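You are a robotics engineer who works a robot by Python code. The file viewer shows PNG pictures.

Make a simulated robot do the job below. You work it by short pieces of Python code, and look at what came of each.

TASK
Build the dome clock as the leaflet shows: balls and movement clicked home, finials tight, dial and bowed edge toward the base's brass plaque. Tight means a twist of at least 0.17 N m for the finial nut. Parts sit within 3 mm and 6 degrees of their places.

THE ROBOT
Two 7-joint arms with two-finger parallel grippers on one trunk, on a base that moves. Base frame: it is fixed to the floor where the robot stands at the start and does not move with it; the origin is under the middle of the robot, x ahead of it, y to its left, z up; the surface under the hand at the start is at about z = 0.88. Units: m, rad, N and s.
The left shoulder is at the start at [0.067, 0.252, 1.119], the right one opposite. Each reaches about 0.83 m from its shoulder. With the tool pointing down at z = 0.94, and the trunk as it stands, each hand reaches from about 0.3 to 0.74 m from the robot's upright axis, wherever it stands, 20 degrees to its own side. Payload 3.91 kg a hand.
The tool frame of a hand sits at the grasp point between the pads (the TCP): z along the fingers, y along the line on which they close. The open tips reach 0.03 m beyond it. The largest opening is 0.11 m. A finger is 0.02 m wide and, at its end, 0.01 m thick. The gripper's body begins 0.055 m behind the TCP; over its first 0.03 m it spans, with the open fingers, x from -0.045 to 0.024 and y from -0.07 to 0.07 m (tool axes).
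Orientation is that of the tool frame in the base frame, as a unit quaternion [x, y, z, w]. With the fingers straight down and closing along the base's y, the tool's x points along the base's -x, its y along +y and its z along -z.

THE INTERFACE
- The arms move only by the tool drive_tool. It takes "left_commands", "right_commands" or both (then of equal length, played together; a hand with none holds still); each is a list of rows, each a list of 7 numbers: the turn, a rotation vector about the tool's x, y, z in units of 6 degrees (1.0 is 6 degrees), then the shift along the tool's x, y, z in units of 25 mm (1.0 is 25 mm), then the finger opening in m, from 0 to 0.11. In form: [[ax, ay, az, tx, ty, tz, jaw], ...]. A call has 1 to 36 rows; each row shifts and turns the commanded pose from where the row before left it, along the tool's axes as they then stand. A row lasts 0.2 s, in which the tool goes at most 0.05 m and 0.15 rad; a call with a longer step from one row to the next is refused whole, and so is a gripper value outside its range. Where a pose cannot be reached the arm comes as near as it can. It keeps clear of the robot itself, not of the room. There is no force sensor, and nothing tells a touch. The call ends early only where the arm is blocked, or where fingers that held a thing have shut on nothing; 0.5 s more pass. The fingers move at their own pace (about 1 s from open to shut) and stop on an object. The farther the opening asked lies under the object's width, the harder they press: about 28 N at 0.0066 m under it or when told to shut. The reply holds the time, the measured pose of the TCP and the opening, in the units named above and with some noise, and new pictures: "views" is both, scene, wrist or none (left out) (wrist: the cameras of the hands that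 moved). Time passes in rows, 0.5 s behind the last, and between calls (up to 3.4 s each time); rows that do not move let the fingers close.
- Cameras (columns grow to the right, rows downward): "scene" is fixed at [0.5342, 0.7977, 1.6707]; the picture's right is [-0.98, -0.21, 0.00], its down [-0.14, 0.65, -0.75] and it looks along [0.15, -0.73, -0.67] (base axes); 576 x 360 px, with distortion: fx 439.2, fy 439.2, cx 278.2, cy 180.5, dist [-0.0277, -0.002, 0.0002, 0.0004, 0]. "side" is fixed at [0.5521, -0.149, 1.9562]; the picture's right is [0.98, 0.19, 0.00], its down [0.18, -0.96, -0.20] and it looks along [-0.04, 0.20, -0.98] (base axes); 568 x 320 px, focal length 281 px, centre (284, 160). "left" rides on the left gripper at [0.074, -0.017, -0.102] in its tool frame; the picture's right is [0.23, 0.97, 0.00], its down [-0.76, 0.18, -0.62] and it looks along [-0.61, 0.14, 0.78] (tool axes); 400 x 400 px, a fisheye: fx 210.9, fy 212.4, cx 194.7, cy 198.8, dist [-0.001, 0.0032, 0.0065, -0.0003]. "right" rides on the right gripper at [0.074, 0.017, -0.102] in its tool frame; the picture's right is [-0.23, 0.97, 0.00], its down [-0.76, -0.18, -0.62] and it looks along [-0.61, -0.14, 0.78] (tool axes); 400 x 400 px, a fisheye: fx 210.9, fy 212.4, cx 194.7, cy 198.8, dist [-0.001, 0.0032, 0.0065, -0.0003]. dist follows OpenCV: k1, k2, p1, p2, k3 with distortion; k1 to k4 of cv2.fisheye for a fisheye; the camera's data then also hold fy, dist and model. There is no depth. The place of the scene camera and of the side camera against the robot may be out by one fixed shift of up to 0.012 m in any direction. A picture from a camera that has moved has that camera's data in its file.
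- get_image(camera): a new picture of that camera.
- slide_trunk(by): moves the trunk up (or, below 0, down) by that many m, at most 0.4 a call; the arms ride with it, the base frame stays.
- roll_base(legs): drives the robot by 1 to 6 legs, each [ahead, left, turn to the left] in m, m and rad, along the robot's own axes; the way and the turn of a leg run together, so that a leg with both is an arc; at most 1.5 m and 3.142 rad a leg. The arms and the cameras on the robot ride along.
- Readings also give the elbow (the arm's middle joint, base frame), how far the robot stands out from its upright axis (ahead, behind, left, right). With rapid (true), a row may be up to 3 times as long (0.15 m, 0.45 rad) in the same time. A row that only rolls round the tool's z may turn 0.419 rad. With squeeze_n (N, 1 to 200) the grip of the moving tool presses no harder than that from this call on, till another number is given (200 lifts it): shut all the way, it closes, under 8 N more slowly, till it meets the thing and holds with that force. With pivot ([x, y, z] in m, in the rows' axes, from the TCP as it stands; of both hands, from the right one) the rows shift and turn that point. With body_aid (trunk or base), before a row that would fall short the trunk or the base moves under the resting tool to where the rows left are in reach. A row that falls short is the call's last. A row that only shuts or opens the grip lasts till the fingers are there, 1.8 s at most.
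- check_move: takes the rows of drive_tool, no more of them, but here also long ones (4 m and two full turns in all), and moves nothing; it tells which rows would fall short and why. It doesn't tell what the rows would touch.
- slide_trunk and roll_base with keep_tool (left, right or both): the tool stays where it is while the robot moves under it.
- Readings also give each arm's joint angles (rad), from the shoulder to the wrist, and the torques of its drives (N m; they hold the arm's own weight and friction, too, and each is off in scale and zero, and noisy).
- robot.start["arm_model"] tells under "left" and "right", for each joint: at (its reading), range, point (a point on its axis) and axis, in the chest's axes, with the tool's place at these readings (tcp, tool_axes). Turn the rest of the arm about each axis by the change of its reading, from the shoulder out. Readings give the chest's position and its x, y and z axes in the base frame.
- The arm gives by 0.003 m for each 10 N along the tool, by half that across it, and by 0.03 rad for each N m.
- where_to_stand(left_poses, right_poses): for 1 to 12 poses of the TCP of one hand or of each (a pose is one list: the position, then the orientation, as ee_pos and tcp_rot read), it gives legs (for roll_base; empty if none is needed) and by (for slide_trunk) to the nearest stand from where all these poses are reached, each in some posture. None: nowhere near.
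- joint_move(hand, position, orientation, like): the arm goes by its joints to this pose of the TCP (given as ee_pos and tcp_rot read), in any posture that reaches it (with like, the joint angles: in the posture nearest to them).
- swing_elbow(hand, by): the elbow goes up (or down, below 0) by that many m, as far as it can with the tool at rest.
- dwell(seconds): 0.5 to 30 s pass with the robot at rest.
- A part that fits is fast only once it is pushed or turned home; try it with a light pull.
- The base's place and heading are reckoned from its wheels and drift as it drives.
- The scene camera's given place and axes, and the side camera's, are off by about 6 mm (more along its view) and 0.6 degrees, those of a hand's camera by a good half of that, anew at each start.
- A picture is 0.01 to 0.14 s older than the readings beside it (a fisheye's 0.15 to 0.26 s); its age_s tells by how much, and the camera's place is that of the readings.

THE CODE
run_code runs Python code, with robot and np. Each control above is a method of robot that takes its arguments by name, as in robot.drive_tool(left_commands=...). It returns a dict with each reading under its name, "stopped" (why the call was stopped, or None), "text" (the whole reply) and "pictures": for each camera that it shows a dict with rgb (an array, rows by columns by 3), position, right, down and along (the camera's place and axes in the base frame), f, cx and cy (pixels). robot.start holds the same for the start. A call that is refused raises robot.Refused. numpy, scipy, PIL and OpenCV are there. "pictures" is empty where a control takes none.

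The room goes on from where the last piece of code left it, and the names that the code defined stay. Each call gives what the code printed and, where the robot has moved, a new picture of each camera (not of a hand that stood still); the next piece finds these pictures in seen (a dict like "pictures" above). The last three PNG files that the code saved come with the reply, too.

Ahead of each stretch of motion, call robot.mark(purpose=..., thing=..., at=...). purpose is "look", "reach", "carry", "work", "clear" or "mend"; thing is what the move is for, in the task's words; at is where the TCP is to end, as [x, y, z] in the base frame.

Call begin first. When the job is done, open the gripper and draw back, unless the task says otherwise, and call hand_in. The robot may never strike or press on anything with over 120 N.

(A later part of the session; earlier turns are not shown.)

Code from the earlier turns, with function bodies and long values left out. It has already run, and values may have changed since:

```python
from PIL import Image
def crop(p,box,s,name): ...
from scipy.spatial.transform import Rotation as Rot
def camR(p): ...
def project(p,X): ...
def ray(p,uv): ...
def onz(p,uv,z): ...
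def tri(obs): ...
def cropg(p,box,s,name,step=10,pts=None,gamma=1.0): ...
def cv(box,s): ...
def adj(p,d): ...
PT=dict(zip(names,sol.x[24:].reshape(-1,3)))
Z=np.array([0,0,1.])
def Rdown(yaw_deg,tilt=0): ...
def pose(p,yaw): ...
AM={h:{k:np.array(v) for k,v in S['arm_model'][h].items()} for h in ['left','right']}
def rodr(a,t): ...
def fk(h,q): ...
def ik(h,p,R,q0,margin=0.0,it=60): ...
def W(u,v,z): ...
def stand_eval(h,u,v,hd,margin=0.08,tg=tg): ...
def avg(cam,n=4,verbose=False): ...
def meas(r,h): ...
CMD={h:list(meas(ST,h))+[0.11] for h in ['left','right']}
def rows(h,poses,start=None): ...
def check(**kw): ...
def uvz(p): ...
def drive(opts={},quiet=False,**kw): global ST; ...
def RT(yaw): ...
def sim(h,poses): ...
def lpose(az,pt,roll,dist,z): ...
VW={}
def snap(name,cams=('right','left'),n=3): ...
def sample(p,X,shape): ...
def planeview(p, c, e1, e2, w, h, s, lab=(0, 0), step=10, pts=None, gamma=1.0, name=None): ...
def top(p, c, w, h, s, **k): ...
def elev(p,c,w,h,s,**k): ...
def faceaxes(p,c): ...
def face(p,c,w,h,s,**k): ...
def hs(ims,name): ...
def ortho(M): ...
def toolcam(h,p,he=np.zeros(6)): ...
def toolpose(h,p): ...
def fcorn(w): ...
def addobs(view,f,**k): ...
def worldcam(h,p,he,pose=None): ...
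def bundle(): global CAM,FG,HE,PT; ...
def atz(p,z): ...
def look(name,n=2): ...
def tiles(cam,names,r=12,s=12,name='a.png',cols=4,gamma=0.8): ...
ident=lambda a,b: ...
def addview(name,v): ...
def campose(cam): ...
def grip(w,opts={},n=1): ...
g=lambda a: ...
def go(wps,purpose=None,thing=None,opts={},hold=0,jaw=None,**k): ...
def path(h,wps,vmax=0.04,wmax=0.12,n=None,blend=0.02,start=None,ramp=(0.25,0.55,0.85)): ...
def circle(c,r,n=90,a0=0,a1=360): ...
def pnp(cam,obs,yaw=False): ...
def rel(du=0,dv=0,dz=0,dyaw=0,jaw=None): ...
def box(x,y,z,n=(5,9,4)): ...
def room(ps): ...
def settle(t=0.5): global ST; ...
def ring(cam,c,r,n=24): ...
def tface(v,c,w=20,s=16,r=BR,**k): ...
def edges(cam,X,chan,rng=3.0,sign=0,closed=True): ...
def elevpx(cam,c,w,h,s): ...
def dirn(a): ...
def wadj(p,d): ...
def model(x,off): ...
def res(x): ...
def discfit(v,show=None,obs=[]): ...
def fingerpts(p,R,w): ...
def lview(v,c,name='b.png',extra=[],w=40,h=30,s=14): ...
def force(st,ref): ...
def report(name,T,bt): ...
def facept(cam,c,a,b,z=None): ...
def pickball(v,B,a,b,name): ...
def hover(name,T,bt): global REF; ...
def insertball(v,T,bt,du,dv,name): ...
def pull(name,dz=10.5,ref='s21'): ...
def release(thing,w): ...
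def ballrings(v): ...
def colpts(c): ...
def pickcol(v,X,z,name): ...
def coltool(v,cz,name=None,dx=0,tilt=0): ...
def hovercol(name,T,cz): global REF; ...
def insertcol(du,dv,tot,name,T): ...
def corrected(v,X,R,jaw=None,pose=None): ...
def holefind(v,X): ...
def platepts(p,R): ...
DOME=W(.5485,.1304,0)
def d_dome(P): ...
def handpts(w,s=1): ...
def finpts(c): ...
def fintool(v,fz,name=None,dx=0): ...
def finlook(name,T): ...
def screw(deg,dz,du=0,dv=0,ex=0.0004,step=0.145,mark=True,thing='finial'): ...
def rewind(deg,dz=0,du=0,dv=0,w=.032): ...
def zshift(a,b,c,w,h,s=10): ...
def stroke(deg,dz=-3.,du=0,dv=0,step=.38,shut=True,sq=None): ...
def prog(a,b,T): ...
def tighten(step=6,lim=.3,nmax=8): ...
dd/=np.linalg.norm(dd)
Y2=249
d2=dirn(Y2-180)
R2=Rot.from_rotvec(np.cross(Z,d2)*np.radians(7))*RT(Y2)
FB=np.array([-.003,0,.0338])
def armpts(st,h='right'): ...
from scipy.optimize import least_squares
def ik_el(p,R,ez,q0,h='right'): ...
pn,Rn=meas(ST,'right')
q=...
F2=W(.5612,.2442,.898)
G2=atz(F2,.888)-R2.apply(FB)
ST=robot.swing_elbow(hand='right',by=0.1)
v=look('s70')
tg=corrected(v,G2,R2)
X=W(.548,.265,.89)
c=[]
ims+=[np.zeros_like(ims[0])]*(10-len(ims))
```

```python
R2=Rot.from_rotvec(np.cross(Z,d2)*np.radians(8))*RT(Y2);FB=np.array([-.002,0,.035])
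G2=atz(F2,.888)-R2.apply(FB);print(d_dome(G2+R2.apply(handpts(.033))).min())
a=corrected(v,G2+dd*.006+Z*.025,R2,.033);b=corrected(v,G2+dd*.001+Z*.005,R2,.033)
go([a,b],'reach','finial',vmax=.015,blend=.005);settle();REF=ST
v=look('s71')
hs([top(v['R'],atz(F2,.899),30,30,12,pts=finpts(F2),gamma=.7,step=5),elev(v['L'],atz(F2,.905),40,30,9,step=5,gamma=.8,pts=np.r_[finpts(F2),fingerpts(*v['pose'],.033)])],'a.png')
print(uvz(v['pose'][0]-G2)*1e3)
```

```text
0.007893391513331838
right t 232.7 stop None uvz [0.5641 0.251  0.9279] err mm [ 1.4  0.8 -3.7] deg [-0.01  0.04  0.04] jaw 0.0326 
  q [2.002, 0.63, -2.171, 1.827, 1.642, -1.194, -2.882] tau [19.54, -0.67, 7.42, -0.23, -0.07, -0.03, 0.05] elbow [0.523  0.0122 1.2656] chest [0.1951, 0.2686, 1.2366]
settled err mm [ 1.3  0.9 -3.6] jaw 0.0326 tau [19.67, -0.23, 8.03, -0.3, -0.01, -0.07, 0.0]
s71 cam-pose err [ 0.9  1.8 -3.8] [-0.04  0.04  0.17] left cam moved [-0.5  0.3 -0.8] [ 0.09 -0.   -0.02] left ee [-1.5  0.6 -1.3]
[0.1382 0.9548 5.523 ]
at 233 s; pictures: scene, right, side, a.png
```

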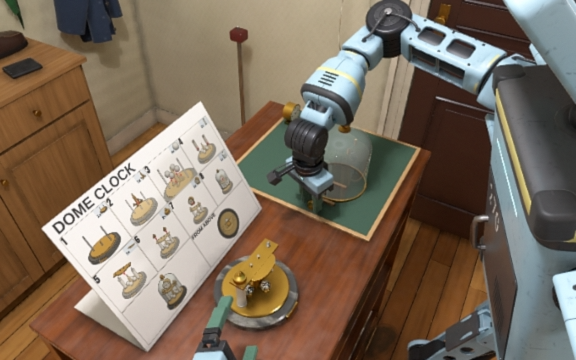

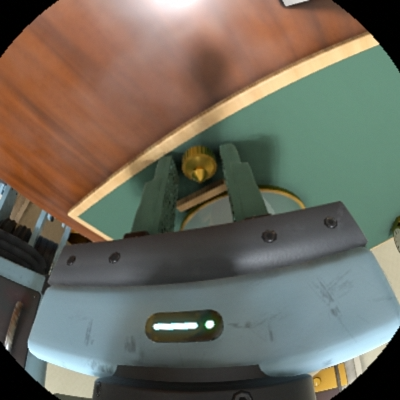

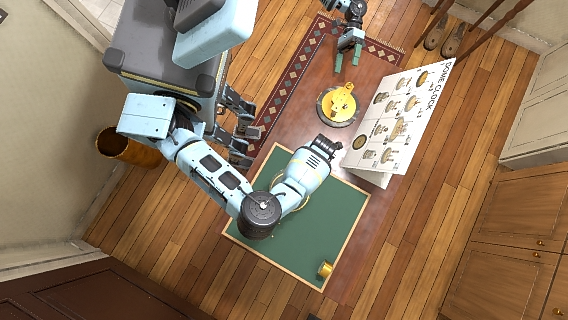

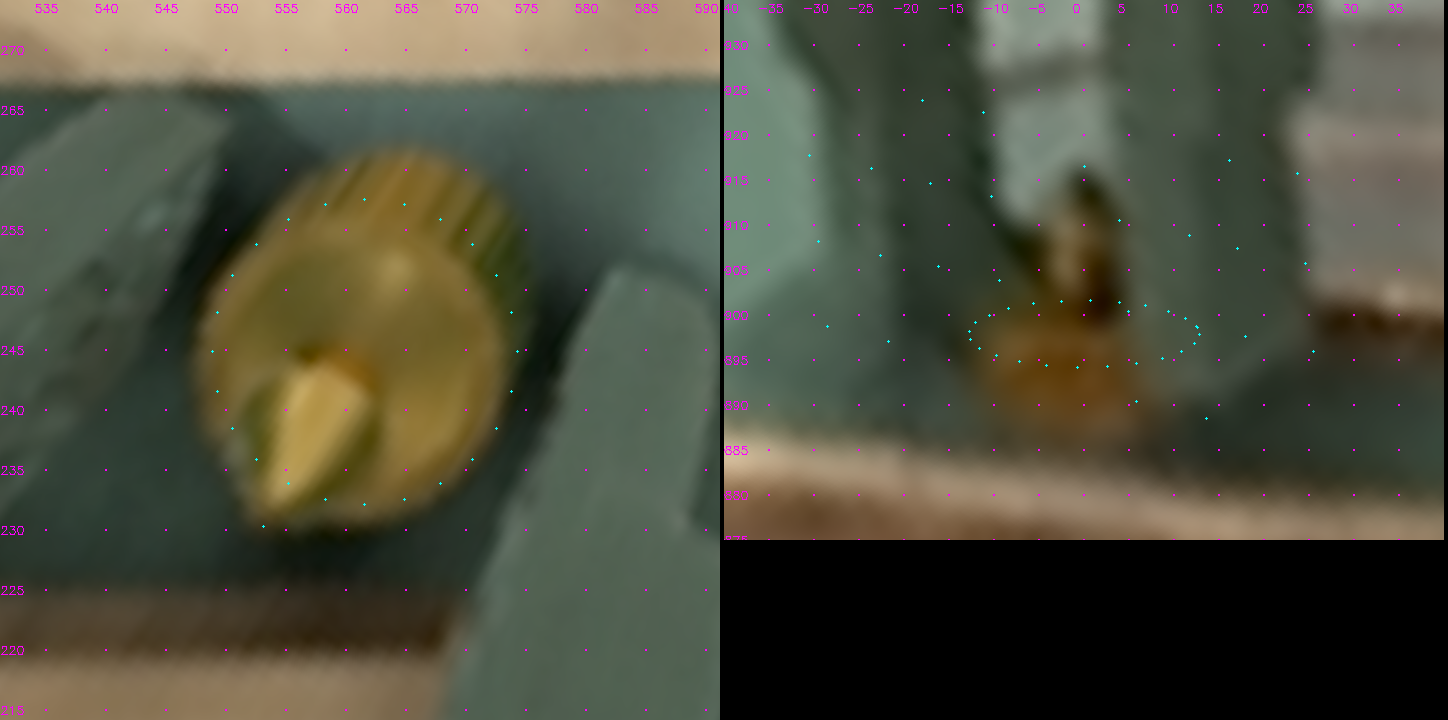

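```python
F2=W(.5605,.2433,.898)
go([rel(-.5,-.8,-5.3)],'reach','finial',n=2,ramp=(1,));print(force(ST,REF))
grip(0.);print(force(ST,REF))
v=look('s72');p,R=v['pose'];FB=R.inv().apply(atz(F2,.888)-p);FA=R.inv().apply(Z);print(FB,FA)
def finp(FB,FA):
    e1=np.array([0,1.,0]);e2=np.cross(FA,e1);e2/=np.linalg.norm(e2);a=np.linspace(0,2*np.pi,24,endpoint=False)[:,None]
    C=.0123*(np.cos(a)*e1+np.sin(a)*e2);return np.r_[FB+C,FB+FA*.0112+C,[FB+FA*.0275]],e1,e2
def fint2(v,name=None):
    P,e1,e2=finp(FB,FA);return planeview(v['T'],FB+FA*.0112,e1,e2,24,24,14,step=5,gamma=.7,pts=P,name=name)
hs([fint2(v),elev(v['L'],atz(F2,.905),40,30,9,step=5,gamma=.8)],'a.png')
```

```text
right t 233.9 stop None uvz [0.5643 0.2512 0.9237] err mm [ 2.1  1.8 -2.6] deg [ 0.07 -0.03  0.2 ] jaw 0.0326 
  q [1.993, 0.628, -2.173, 1.827, 1.634, -1.187, -2.878] tau [19.59, -1.17, 7.52, -0.44, -0.01, -0.02, 0.03] elbow [0.5238 0.01   1.2629] chest [0.1951, 0.2686, 1.2366]
[-0.1 -0.1  1.2]
right t 234.5 stop None uvz [0.5643 0.2512 0.9238] err mm [ 2.1  1.8 -2.5] deg [ 0.07 -0.03  0.2 ] jaw 0.0234 
  q [1.993, 0.628, -2.173, 1.827, 1.634, -1.187, -2.878] tau [19.89, -0.39, 7.52, -0.18, 0.01, -0.03, 0.04] elbow [0.5238 0.01   1.2629] chest [0.1951, 0.2687, 1.2366]
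[ 0.1 -0.   0.9]
s72 cam-pose err [ 1.8  2.7 -3.5] [ 0.03 -0.05  0.12] left cam moved [-0.4  0.2 -0.8] [ 0.09  0.   -0.03] left ee [-1.4  0.5 -1.4]
[-0.0041 -0.0003  0.0362] [-0.1396 -0.0029 -0.9902]
at 235 s; pictures: scene, right, side, a.png
```

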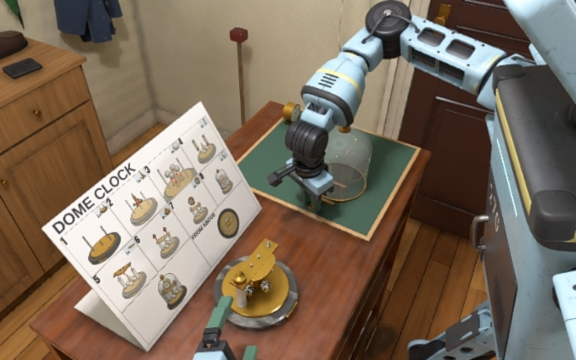

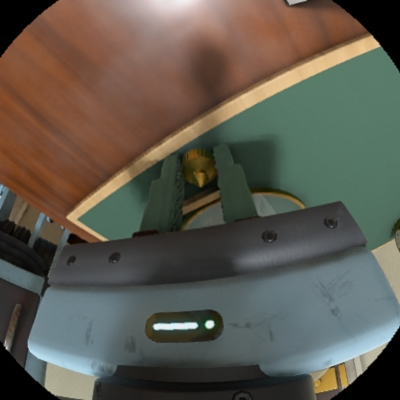

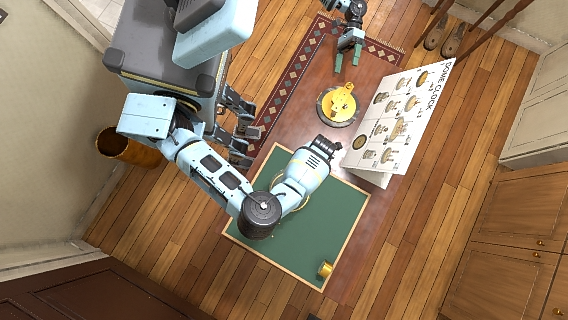

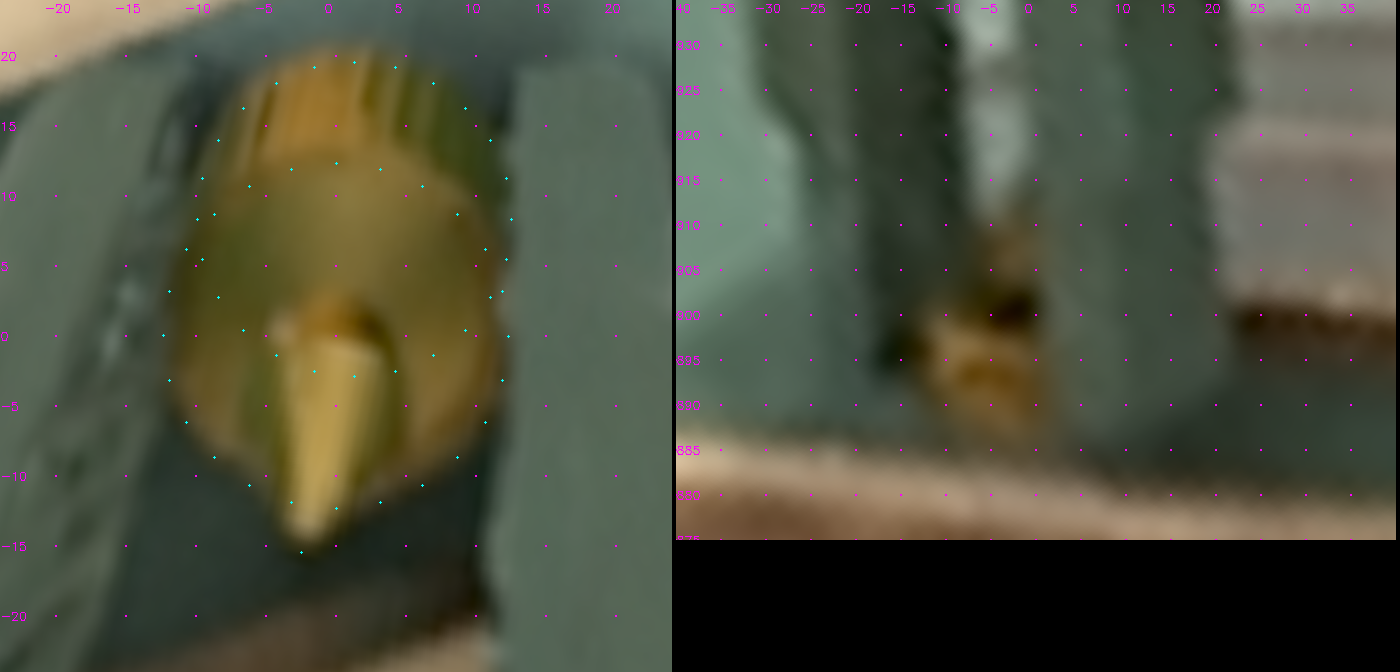

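```python
FB=np.array([-.003,-.0003,.0362]);TR=PT['rodRt']
R3=Rot.from_euler('z',240-Y2,degrees=True)*R2;print(uvz(R3.apply(FA)))
X=TR+Z*.012-R3.apply(FB)+W(0,0,.003)
p0,R0,_=CMD['right']
wps=[(p0+dd*.012+Z*.04,R0,0.),(W(.565,.36,1.06),R3,0.),(X+Z*.012,R3,0.),(X,R3,0.)]
ps=path('right',wps,vmax=.03,blend=.01);room(ps)
go(wps,'carry','finial',vmax=.03,blend=.01);settle();REF=ST
def finlook2(name,T):
    v=look(name);discfit(v,'a.png');p,R=v['fp'];b=p+R.apply(FB);print('finial-rod disc',np.round(uvz(b-T)*1e3,2),'kin',np.round(uvz(v['pose'][0]+v['pose'][1].apply(FB)-T)*1e3,2))
    P=v['pose'][0]+v['pose'][1].apply(finp(FB,FA)[0])
    hs([fint2(v),elev(v['L'],atz(T,1.008),28,28,12,step=5,gamma=.8,pts=np.r_[P[::2],[T]])],'b.png');return v
v=finlook2('s73',TR)
```

```text
[-0.0028  0.0011  1.    ]
room: hand-dome, arm-dome, hand-leaflet, arm-leaflet, lefthand, -ik, q7 margin [ 0.0085  0.0323  0.0911  0.1382  0.1044 -0.0001  0.1267]
every row is in reach
right t 237.4 stop None uvz [0.5506 0.478  1.0442] err mm [-0.6  1.1 -3.4] deg [0.01 0.13 0.7 ] jaw 0.0233 
  q [2.054, 0.04, -1.934, 1.248, 1.969, -1.452, -2.756] tau [23.47, 1.94, 7.67, -1.97, -0.12, 0.01, 0.02] elbow [0.5008 0.2076 1.2958] chest [0.1952, 0.2686, 1.2366]
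settled err mm [-0.4  0.9 -3.2] jaw 0.0233 tau [23.36, 1.8, 7.36, -1.69, 0.01, -0.02, -0.05]
s73 cam-pose err [ 0.4  1.7 -2.7] [0.04 0.02 0.65] left cam moved [-0.4  0.4 -0.8] [ 0.09  0.01 -0.02] left ee [-1.5  0.6 -1.4]
discfit n 79 rms 0.29 tool [ 550.03  477.17 1044.51] minus cmd [-1.11  0.28 -3.1 ]
finial-rod disc [-1.08  0.25 11.91] kin [ 0.04  1.27 12.05]
at 238 s; pictures: scene, right, side, a.png, b.png
```

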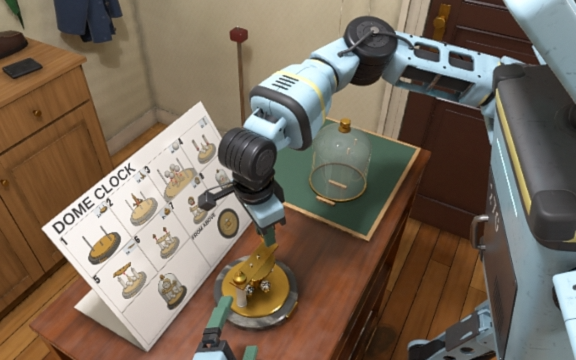

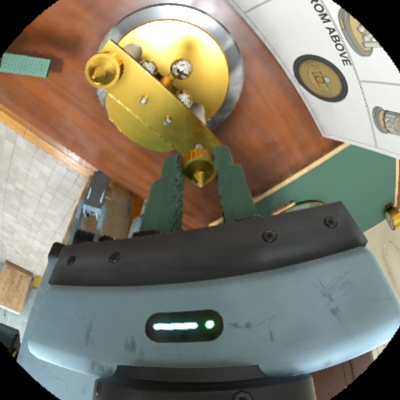

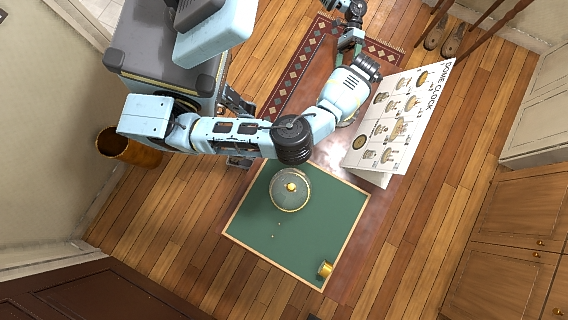

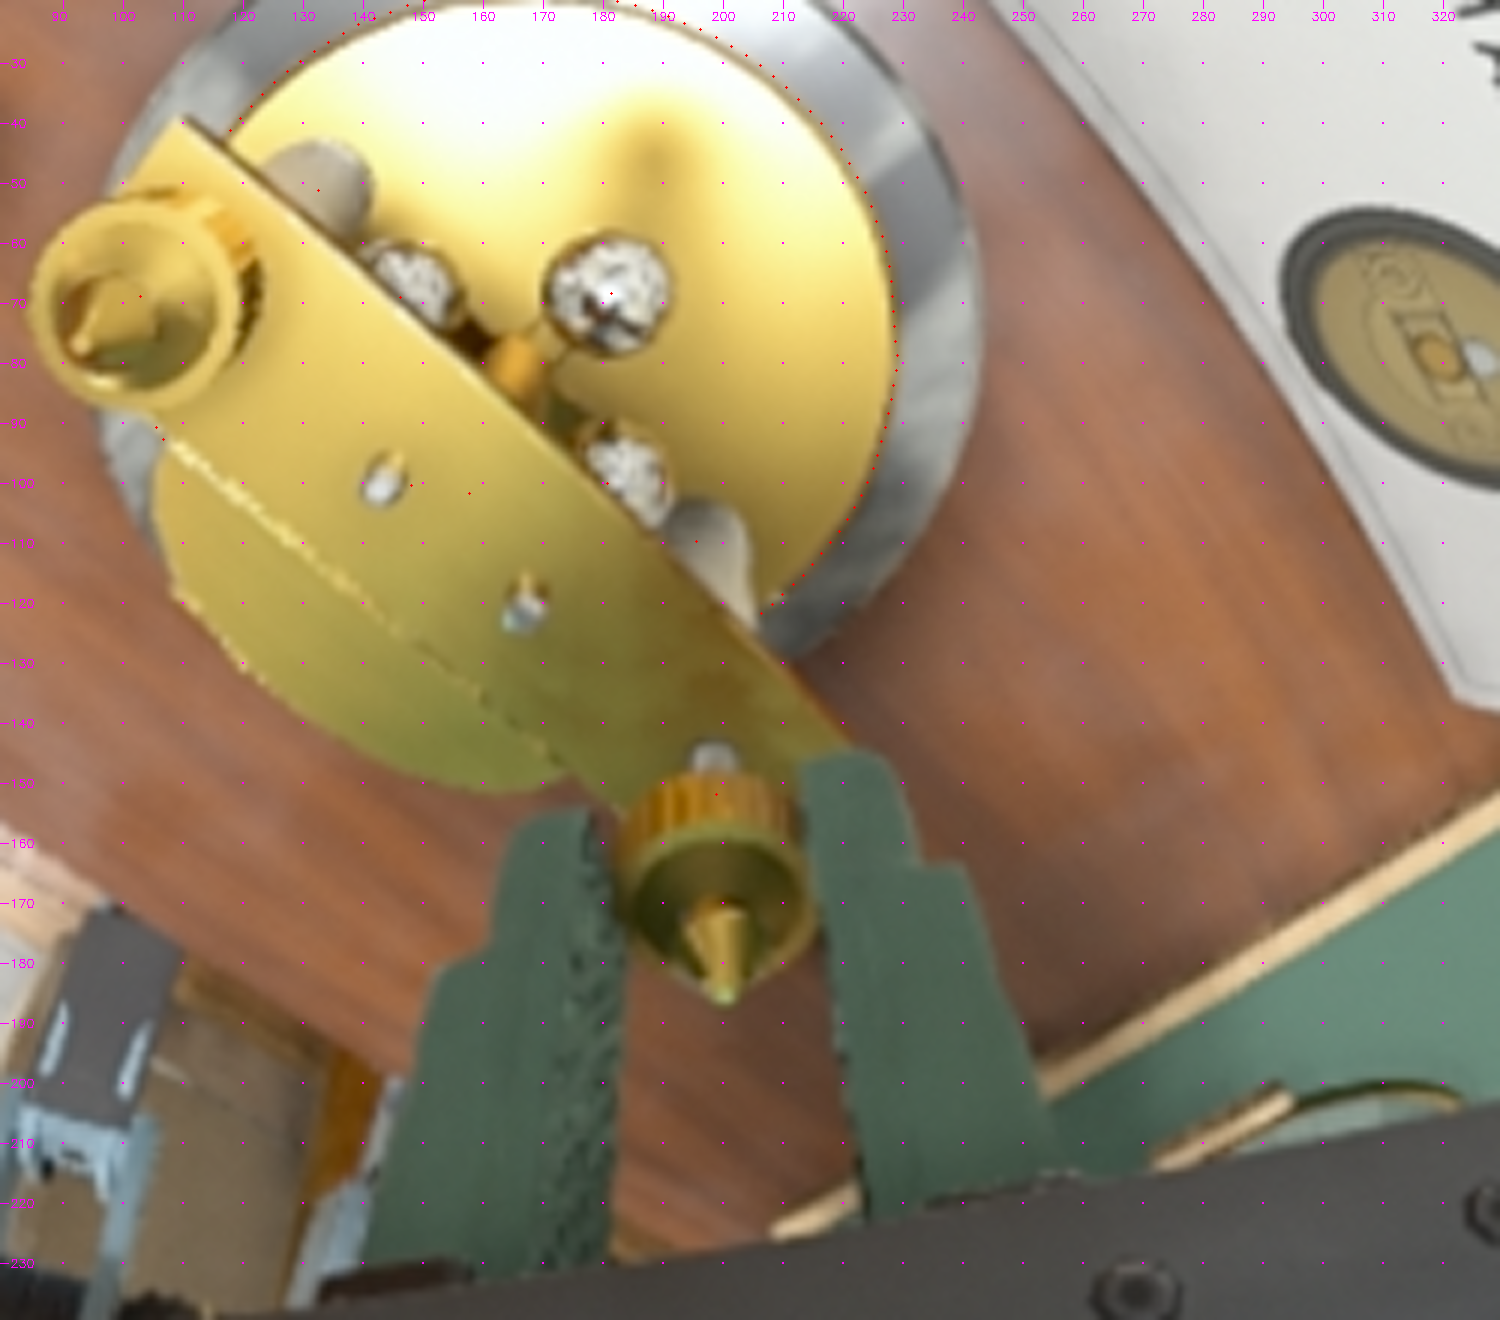

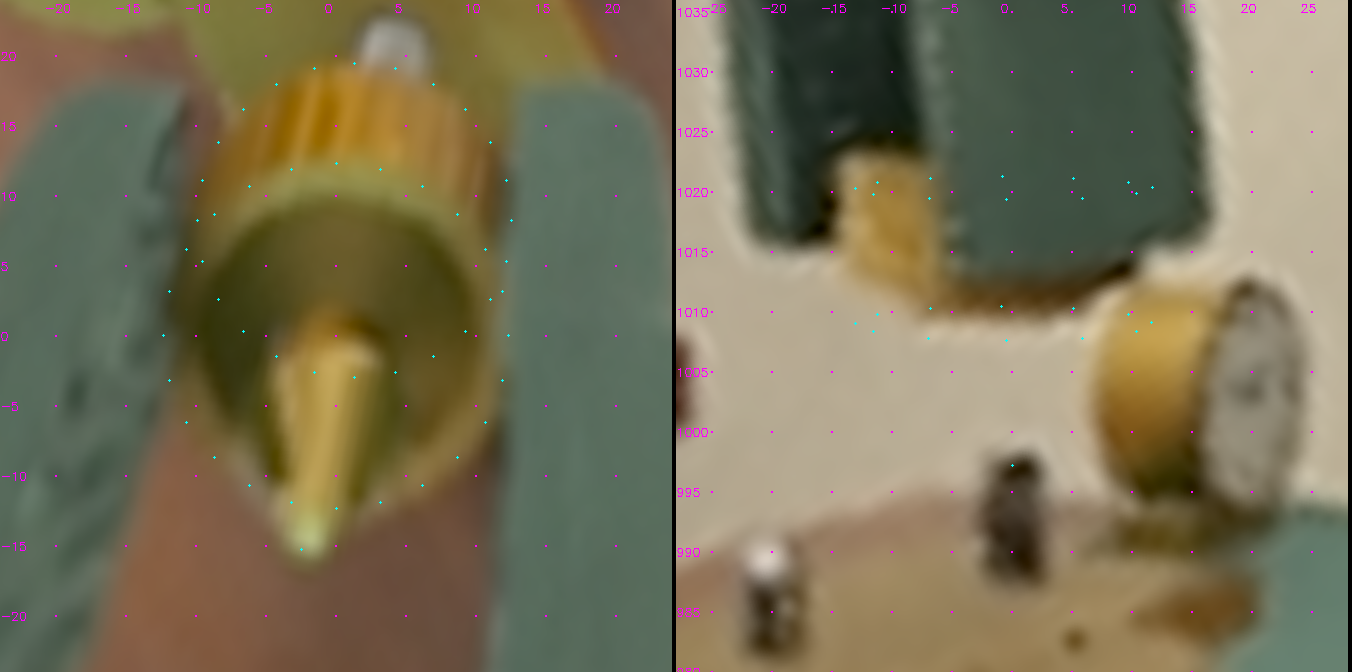

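```python
FB=np.array([-.002,.0001,.0343])
go([rel(-.9,-2.5,-10)],'carry','finial',n=3,ramp=(1,));settle();REF=ST
v=finlook2('s74',TR)
```

```text
right t 239.0 stop None uvz [0.551  0.4747 1.0336] err mm [ 0.7  0.4 -4. ] deg [0.16 0.1  0.33] jaw 0.0233 
  q [2.039, 0.051, -1.939, 1.262, 1.955, -1.436, -2.745] tau [22.73, 1.38, 7.51, -2.14, 0.02, -0.07, 0.01] elbow [0.5017 0.2051 1.2932] chest [0.1951, 0.2686, 1.2367]
settled err mm [ 0.6  0.5 -4. ] jaw 0.0233 tau [22.95, 1.51, 7.45, -1.89, -0.02, -0.09, -0.02]
s74 cam-pose err [ 0.4  0.6 -2.1] [ 0.03 -0.04  0.31] left cam moved [-0.4  0.2 -0.8] [ 0.09  0.01 -0.02] left ee [-1.4  0.5 -1.4]
discfit n 80 rms 0.22 tool [ 549.89  474.38 1035.7 ] minus cmd [-0.35 -0.   -1.91]
finial-rod disc [-0.26 -1.58  4.83] kin [ 0.56 -1.04  3.7 ]
at 239 s; pictures: scene, right, side, a.png, b.png
```

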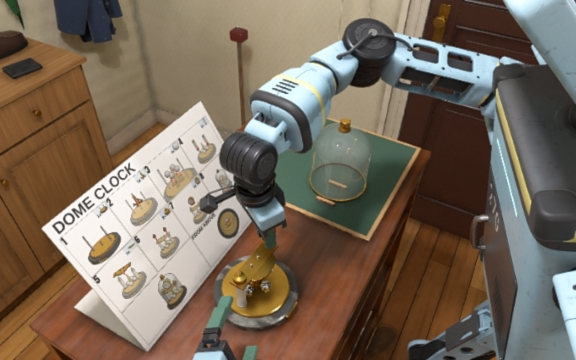

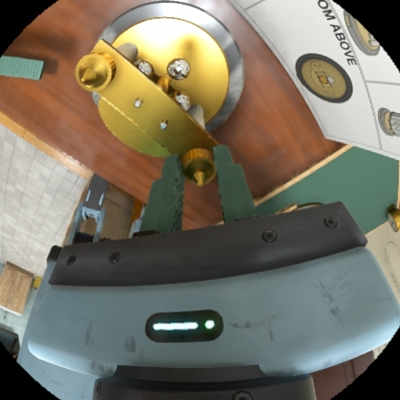

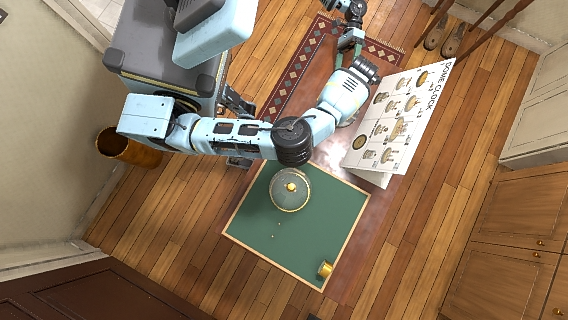

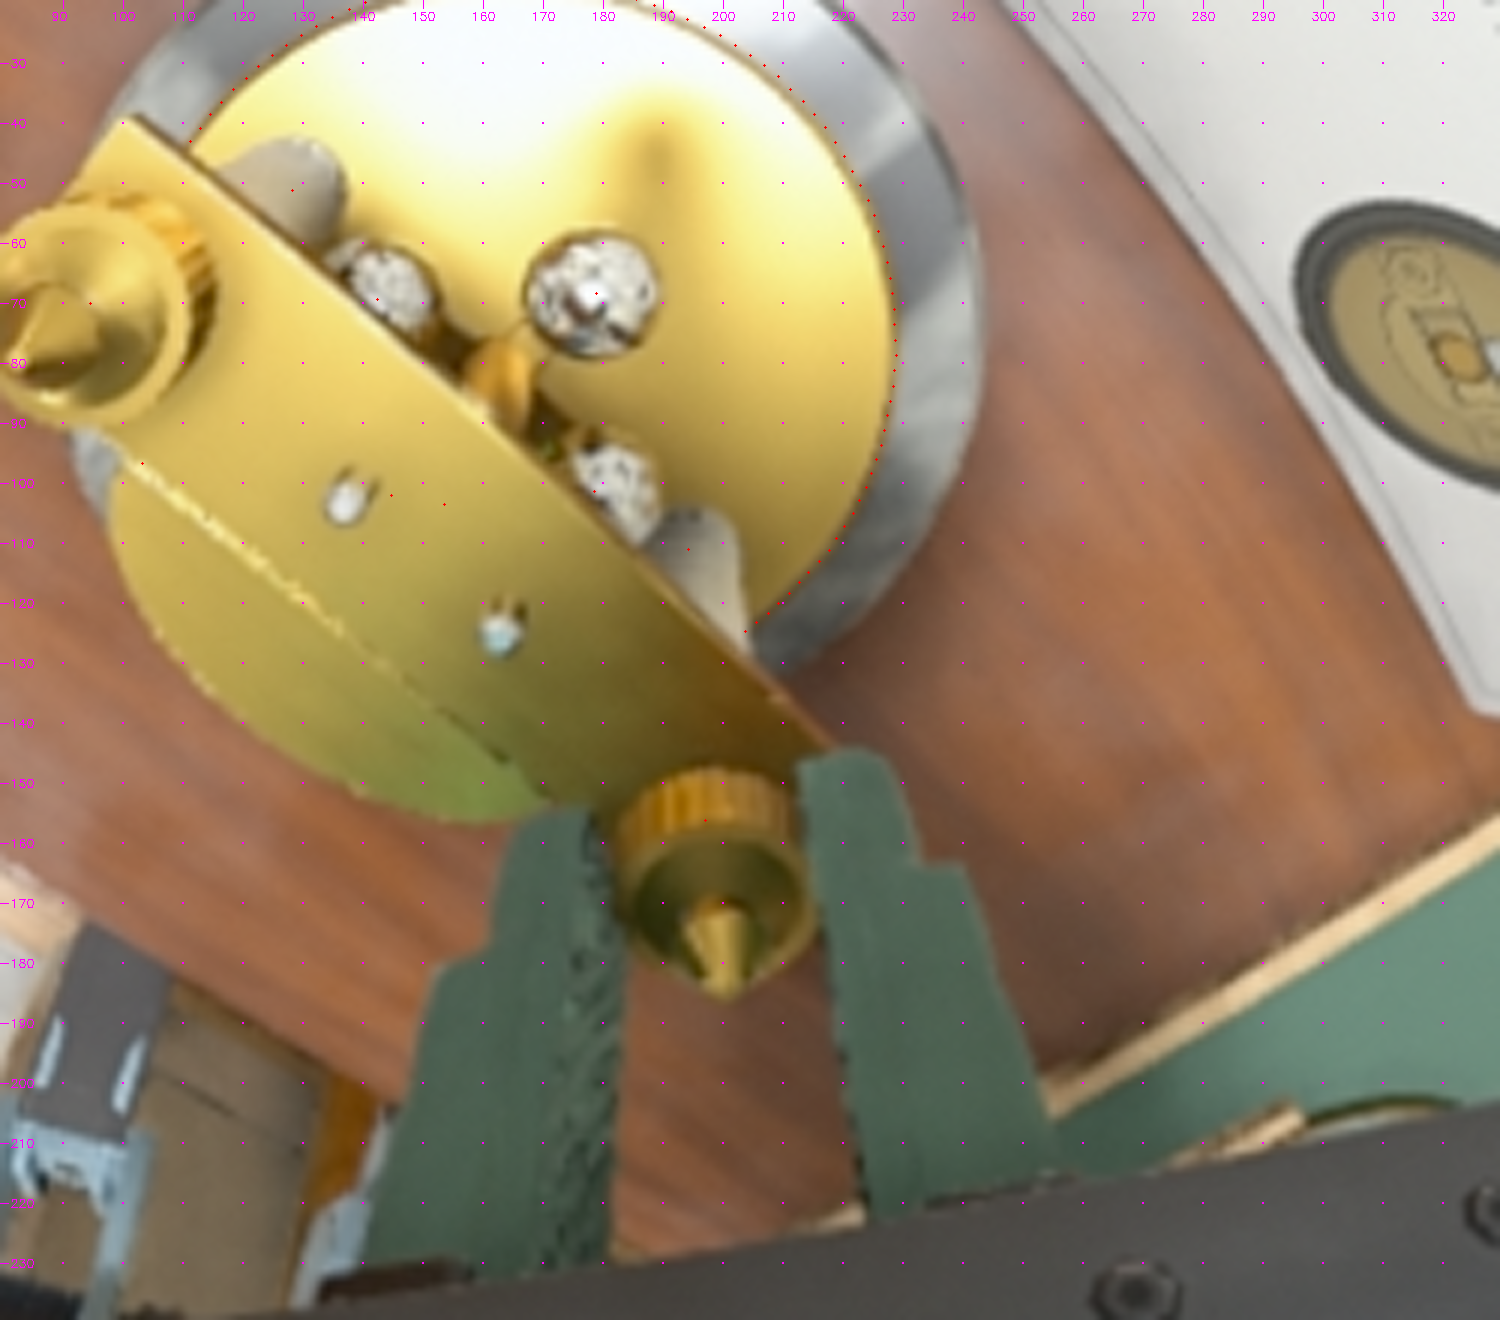

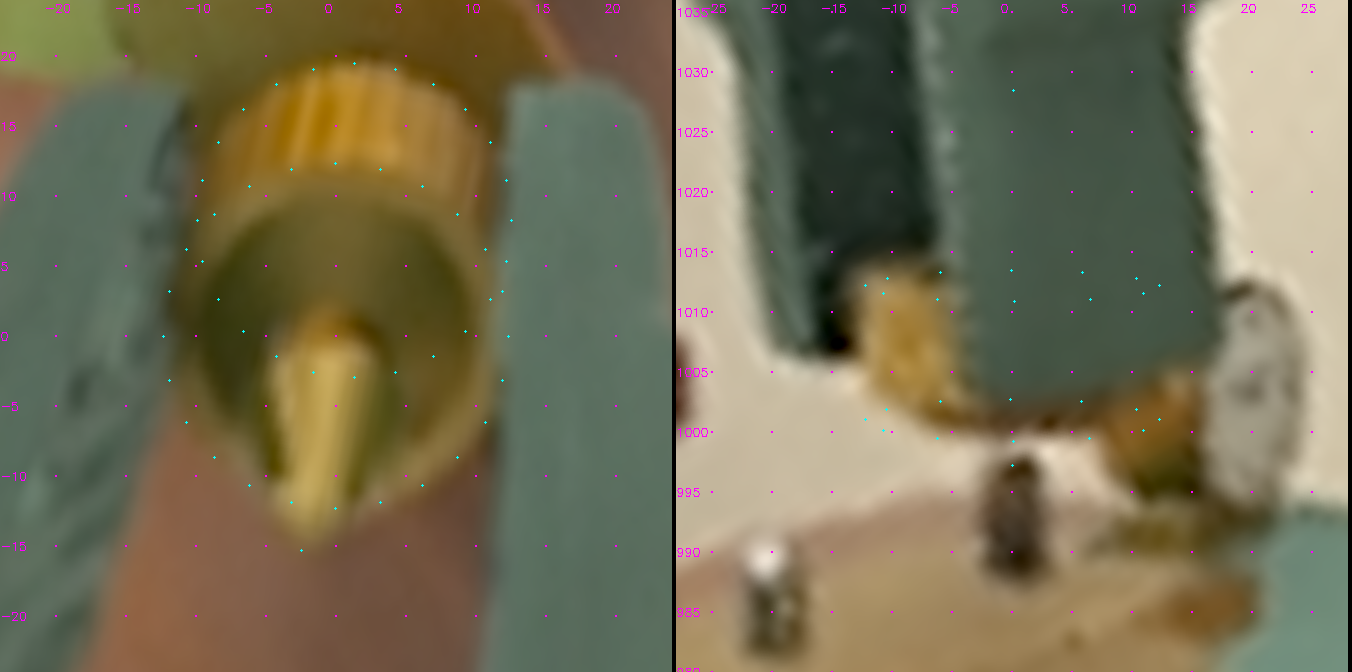

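```python
go([rel(-.7,0,-2),rel(-.7,0,-12)],'carry','finial',vmax=.004,blend=.001,ramp=(.6,));settle();print(force(ST,REF))
v=finlook2('s75',TR)
```

```text
right t 240.4 stop None uvz [0.55   0.4743 1.0277] err mm [ 0.5 -0.1  2.1] deg [0.07 0.02 0.34] jaw 0.0225 
  q [2.023, 0.047, -1.943, 1.26, 1.941, -1.428, -2.742] tau [18.56, 0.68, 6.22, -1.17, -0.01, 0.31, 0.07] elbow [0.5011 0.204  1.2886] chest [0.1944, 0.2685, 1.2368]
settled err mm [ 0.6 -0.   2.1] jaw 0.0225 tau [19.39, 1.25, 5.72, -0.95, 0.04, 0.43, 0.05]
[ 0.5 -1.7  8.1]
s75 cam-pose err [0.6 1.9 1.2] [-0.02  0.    0.29] left cam moved [-0.8  0.  -1.2] [ 0.09  0.03 -0.03] left ee [-1.8  0.3 -1.7]
discfit n 78 rms 0.22 tool [ 548.99  474.4  1027.69] minus cmd [-0.55  0.01  2.08]
finial-rod disc [-1.16 -1.65 -3.17] kin [ 0.   -0.75 -3.58]
at 241 s; pictures: scene, right, side, a.png, b.png
```

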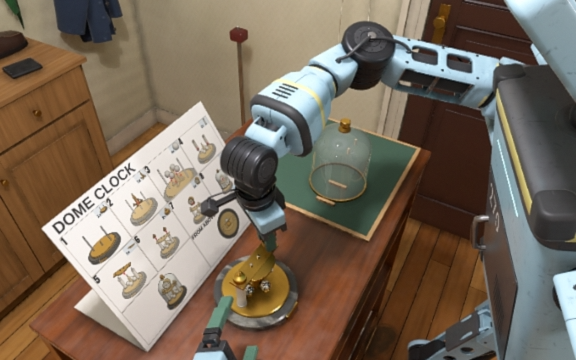

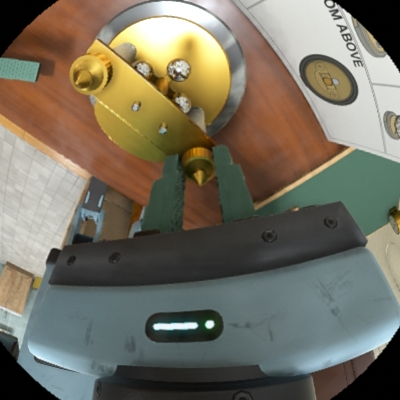

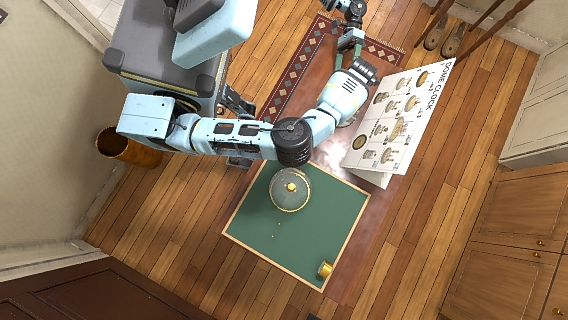

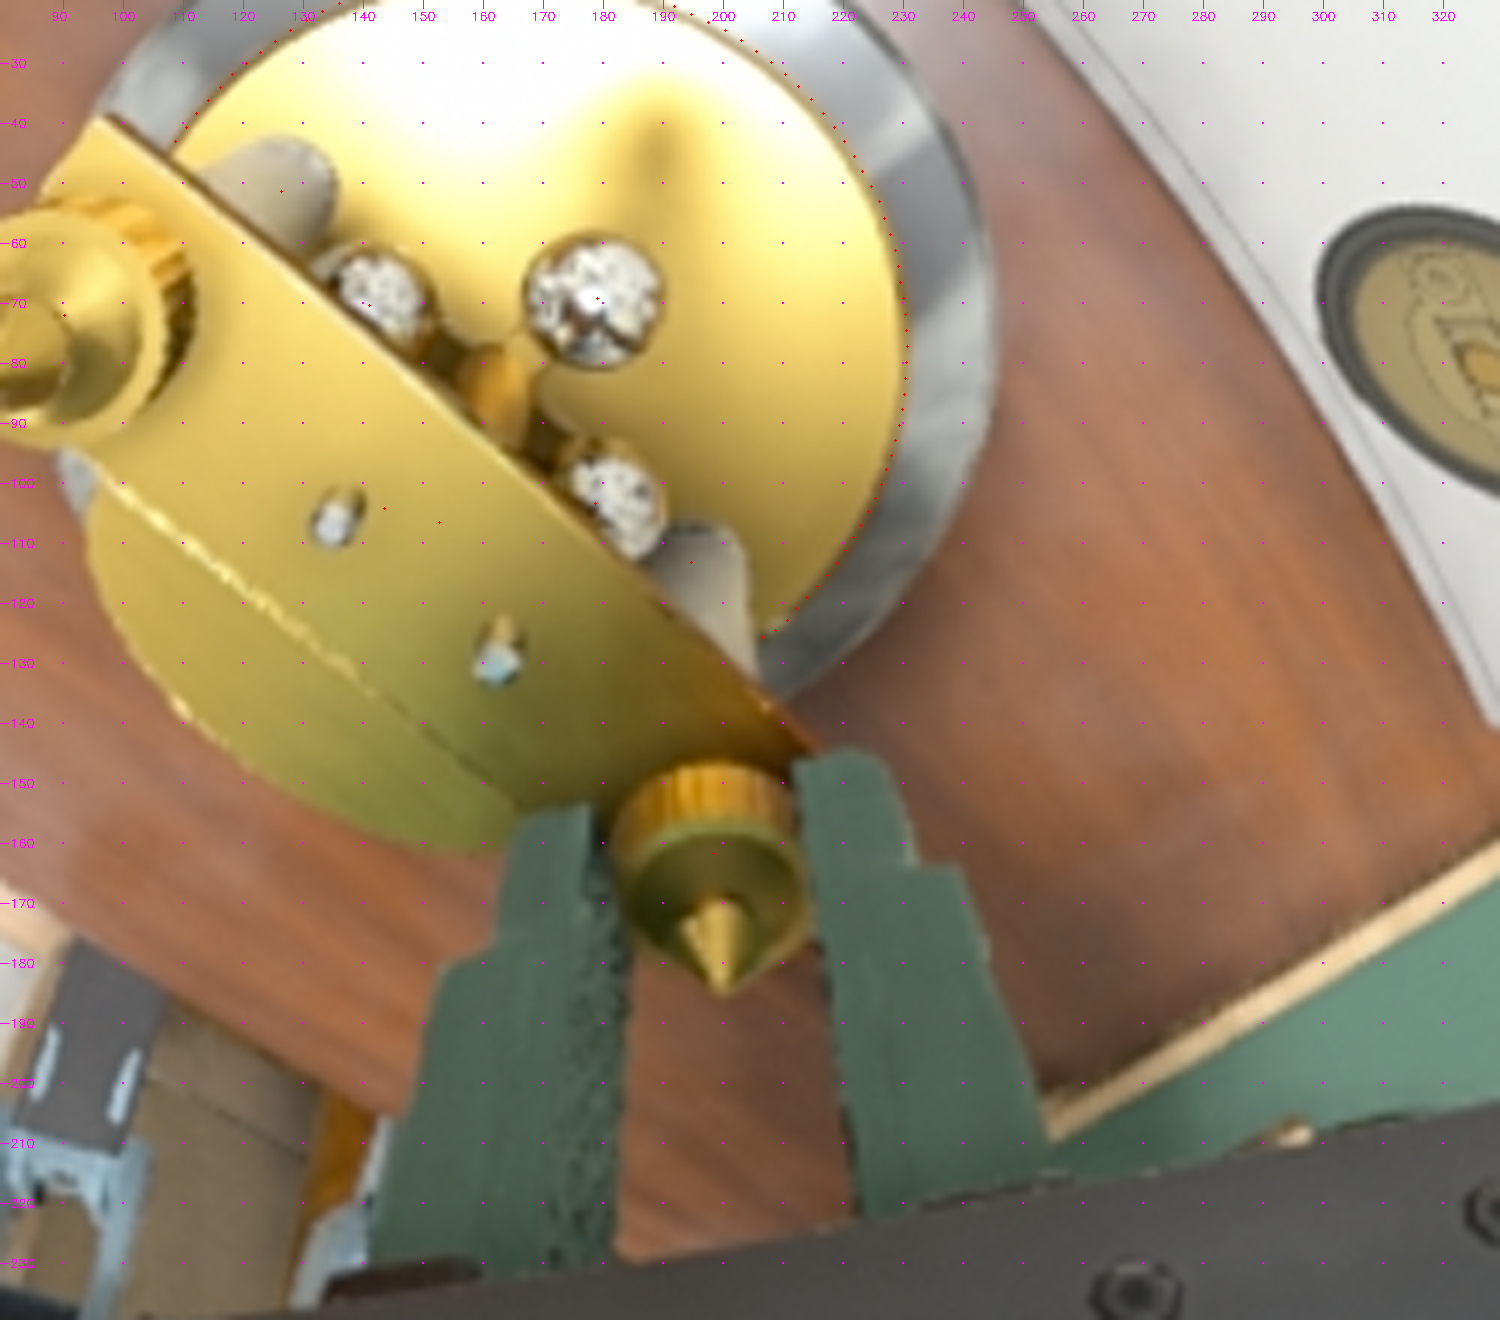

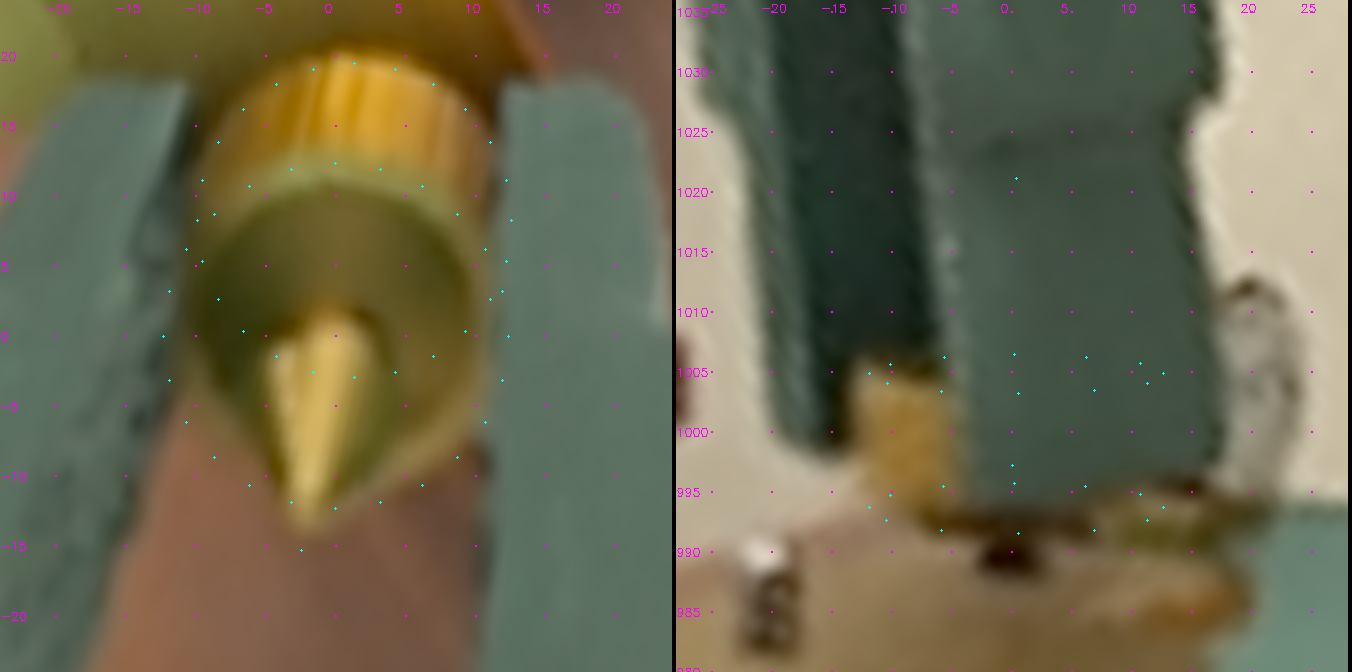

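```python
FB=np.array([-.0012,0,.0343])
def cone(deg,dz,du=0,dv=0,dry=False):
    p,R,j=CMD['right'];n=int(np.ceil(np.radians(deg)/.145));c=p+R.apply(FB);ps=[]
    for i in range(1,n+1):
        Ri=Rot.from_euler('z',-deg*i/n,degrees=True)*R;s=min(1,i/3)
        ps.append((c+W(du,dv,dz)*s*1e-3-Ri.apply(FB),Ri,j))
    if dry: return room(ps)
    robot.mark(purpose='work',thing='finial',at=[round(float(x),4) for x in ps[-1][0]])
    r=drive(right=ps)
    if r['stopped']: CMD['right']=list(meas(r,'right'))+[j]
    print('F',force(ST,REF));return r
cone(298,2,dry=True)
r=cone(150,2.)
v=finlook2('s76',TR)
```

```text
room: hand-dome, arm-dome, hand-leaflet, arm-leaflet, lefthand, -ik, q7 margin [ 0.172   0.1519  0.1045  0.1688  0.083  -0.      0.3999]
every row is in reach
right t 245.2 stop None uvz [0.5481 0.4641 1.0263] err mm [ 1.5  0.9 -1.3] deg [-0.21 -0.36  0.21] jaw 0.0225 
  q [2.236, 0.14, -2.196, 1.56, 2.061, -0.927, -0.087] tau [19.04, 0.42, 7.22, -2.28, 0.15, 0.29, 0.0] elbow [0.4985 0.1647 1.3508] chest [0.1932, 0.2668, 1.2368]
F [ 0.1 -3.   5. ]
s76 cam-pose err [ 0.4  2.7 -1.6] [-0.09 -0.25  0.28] left cam moved [ 0.2  0.7 -0.7] [ 0.05  0.07 -0.05] left ee [-0.5  0.5 -0.7]
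discfit n 106 rms 0.36 tool [ 545.76  465.03 1026.91] minus cmd [-0.8   1.77 -0.7 ]
finial-rod disc [-0.96  0.8  -4.08] kin [ 0.79  0.79 -4.86]
at 245 s; pictures: scene, right, side, a.png, b.png
```

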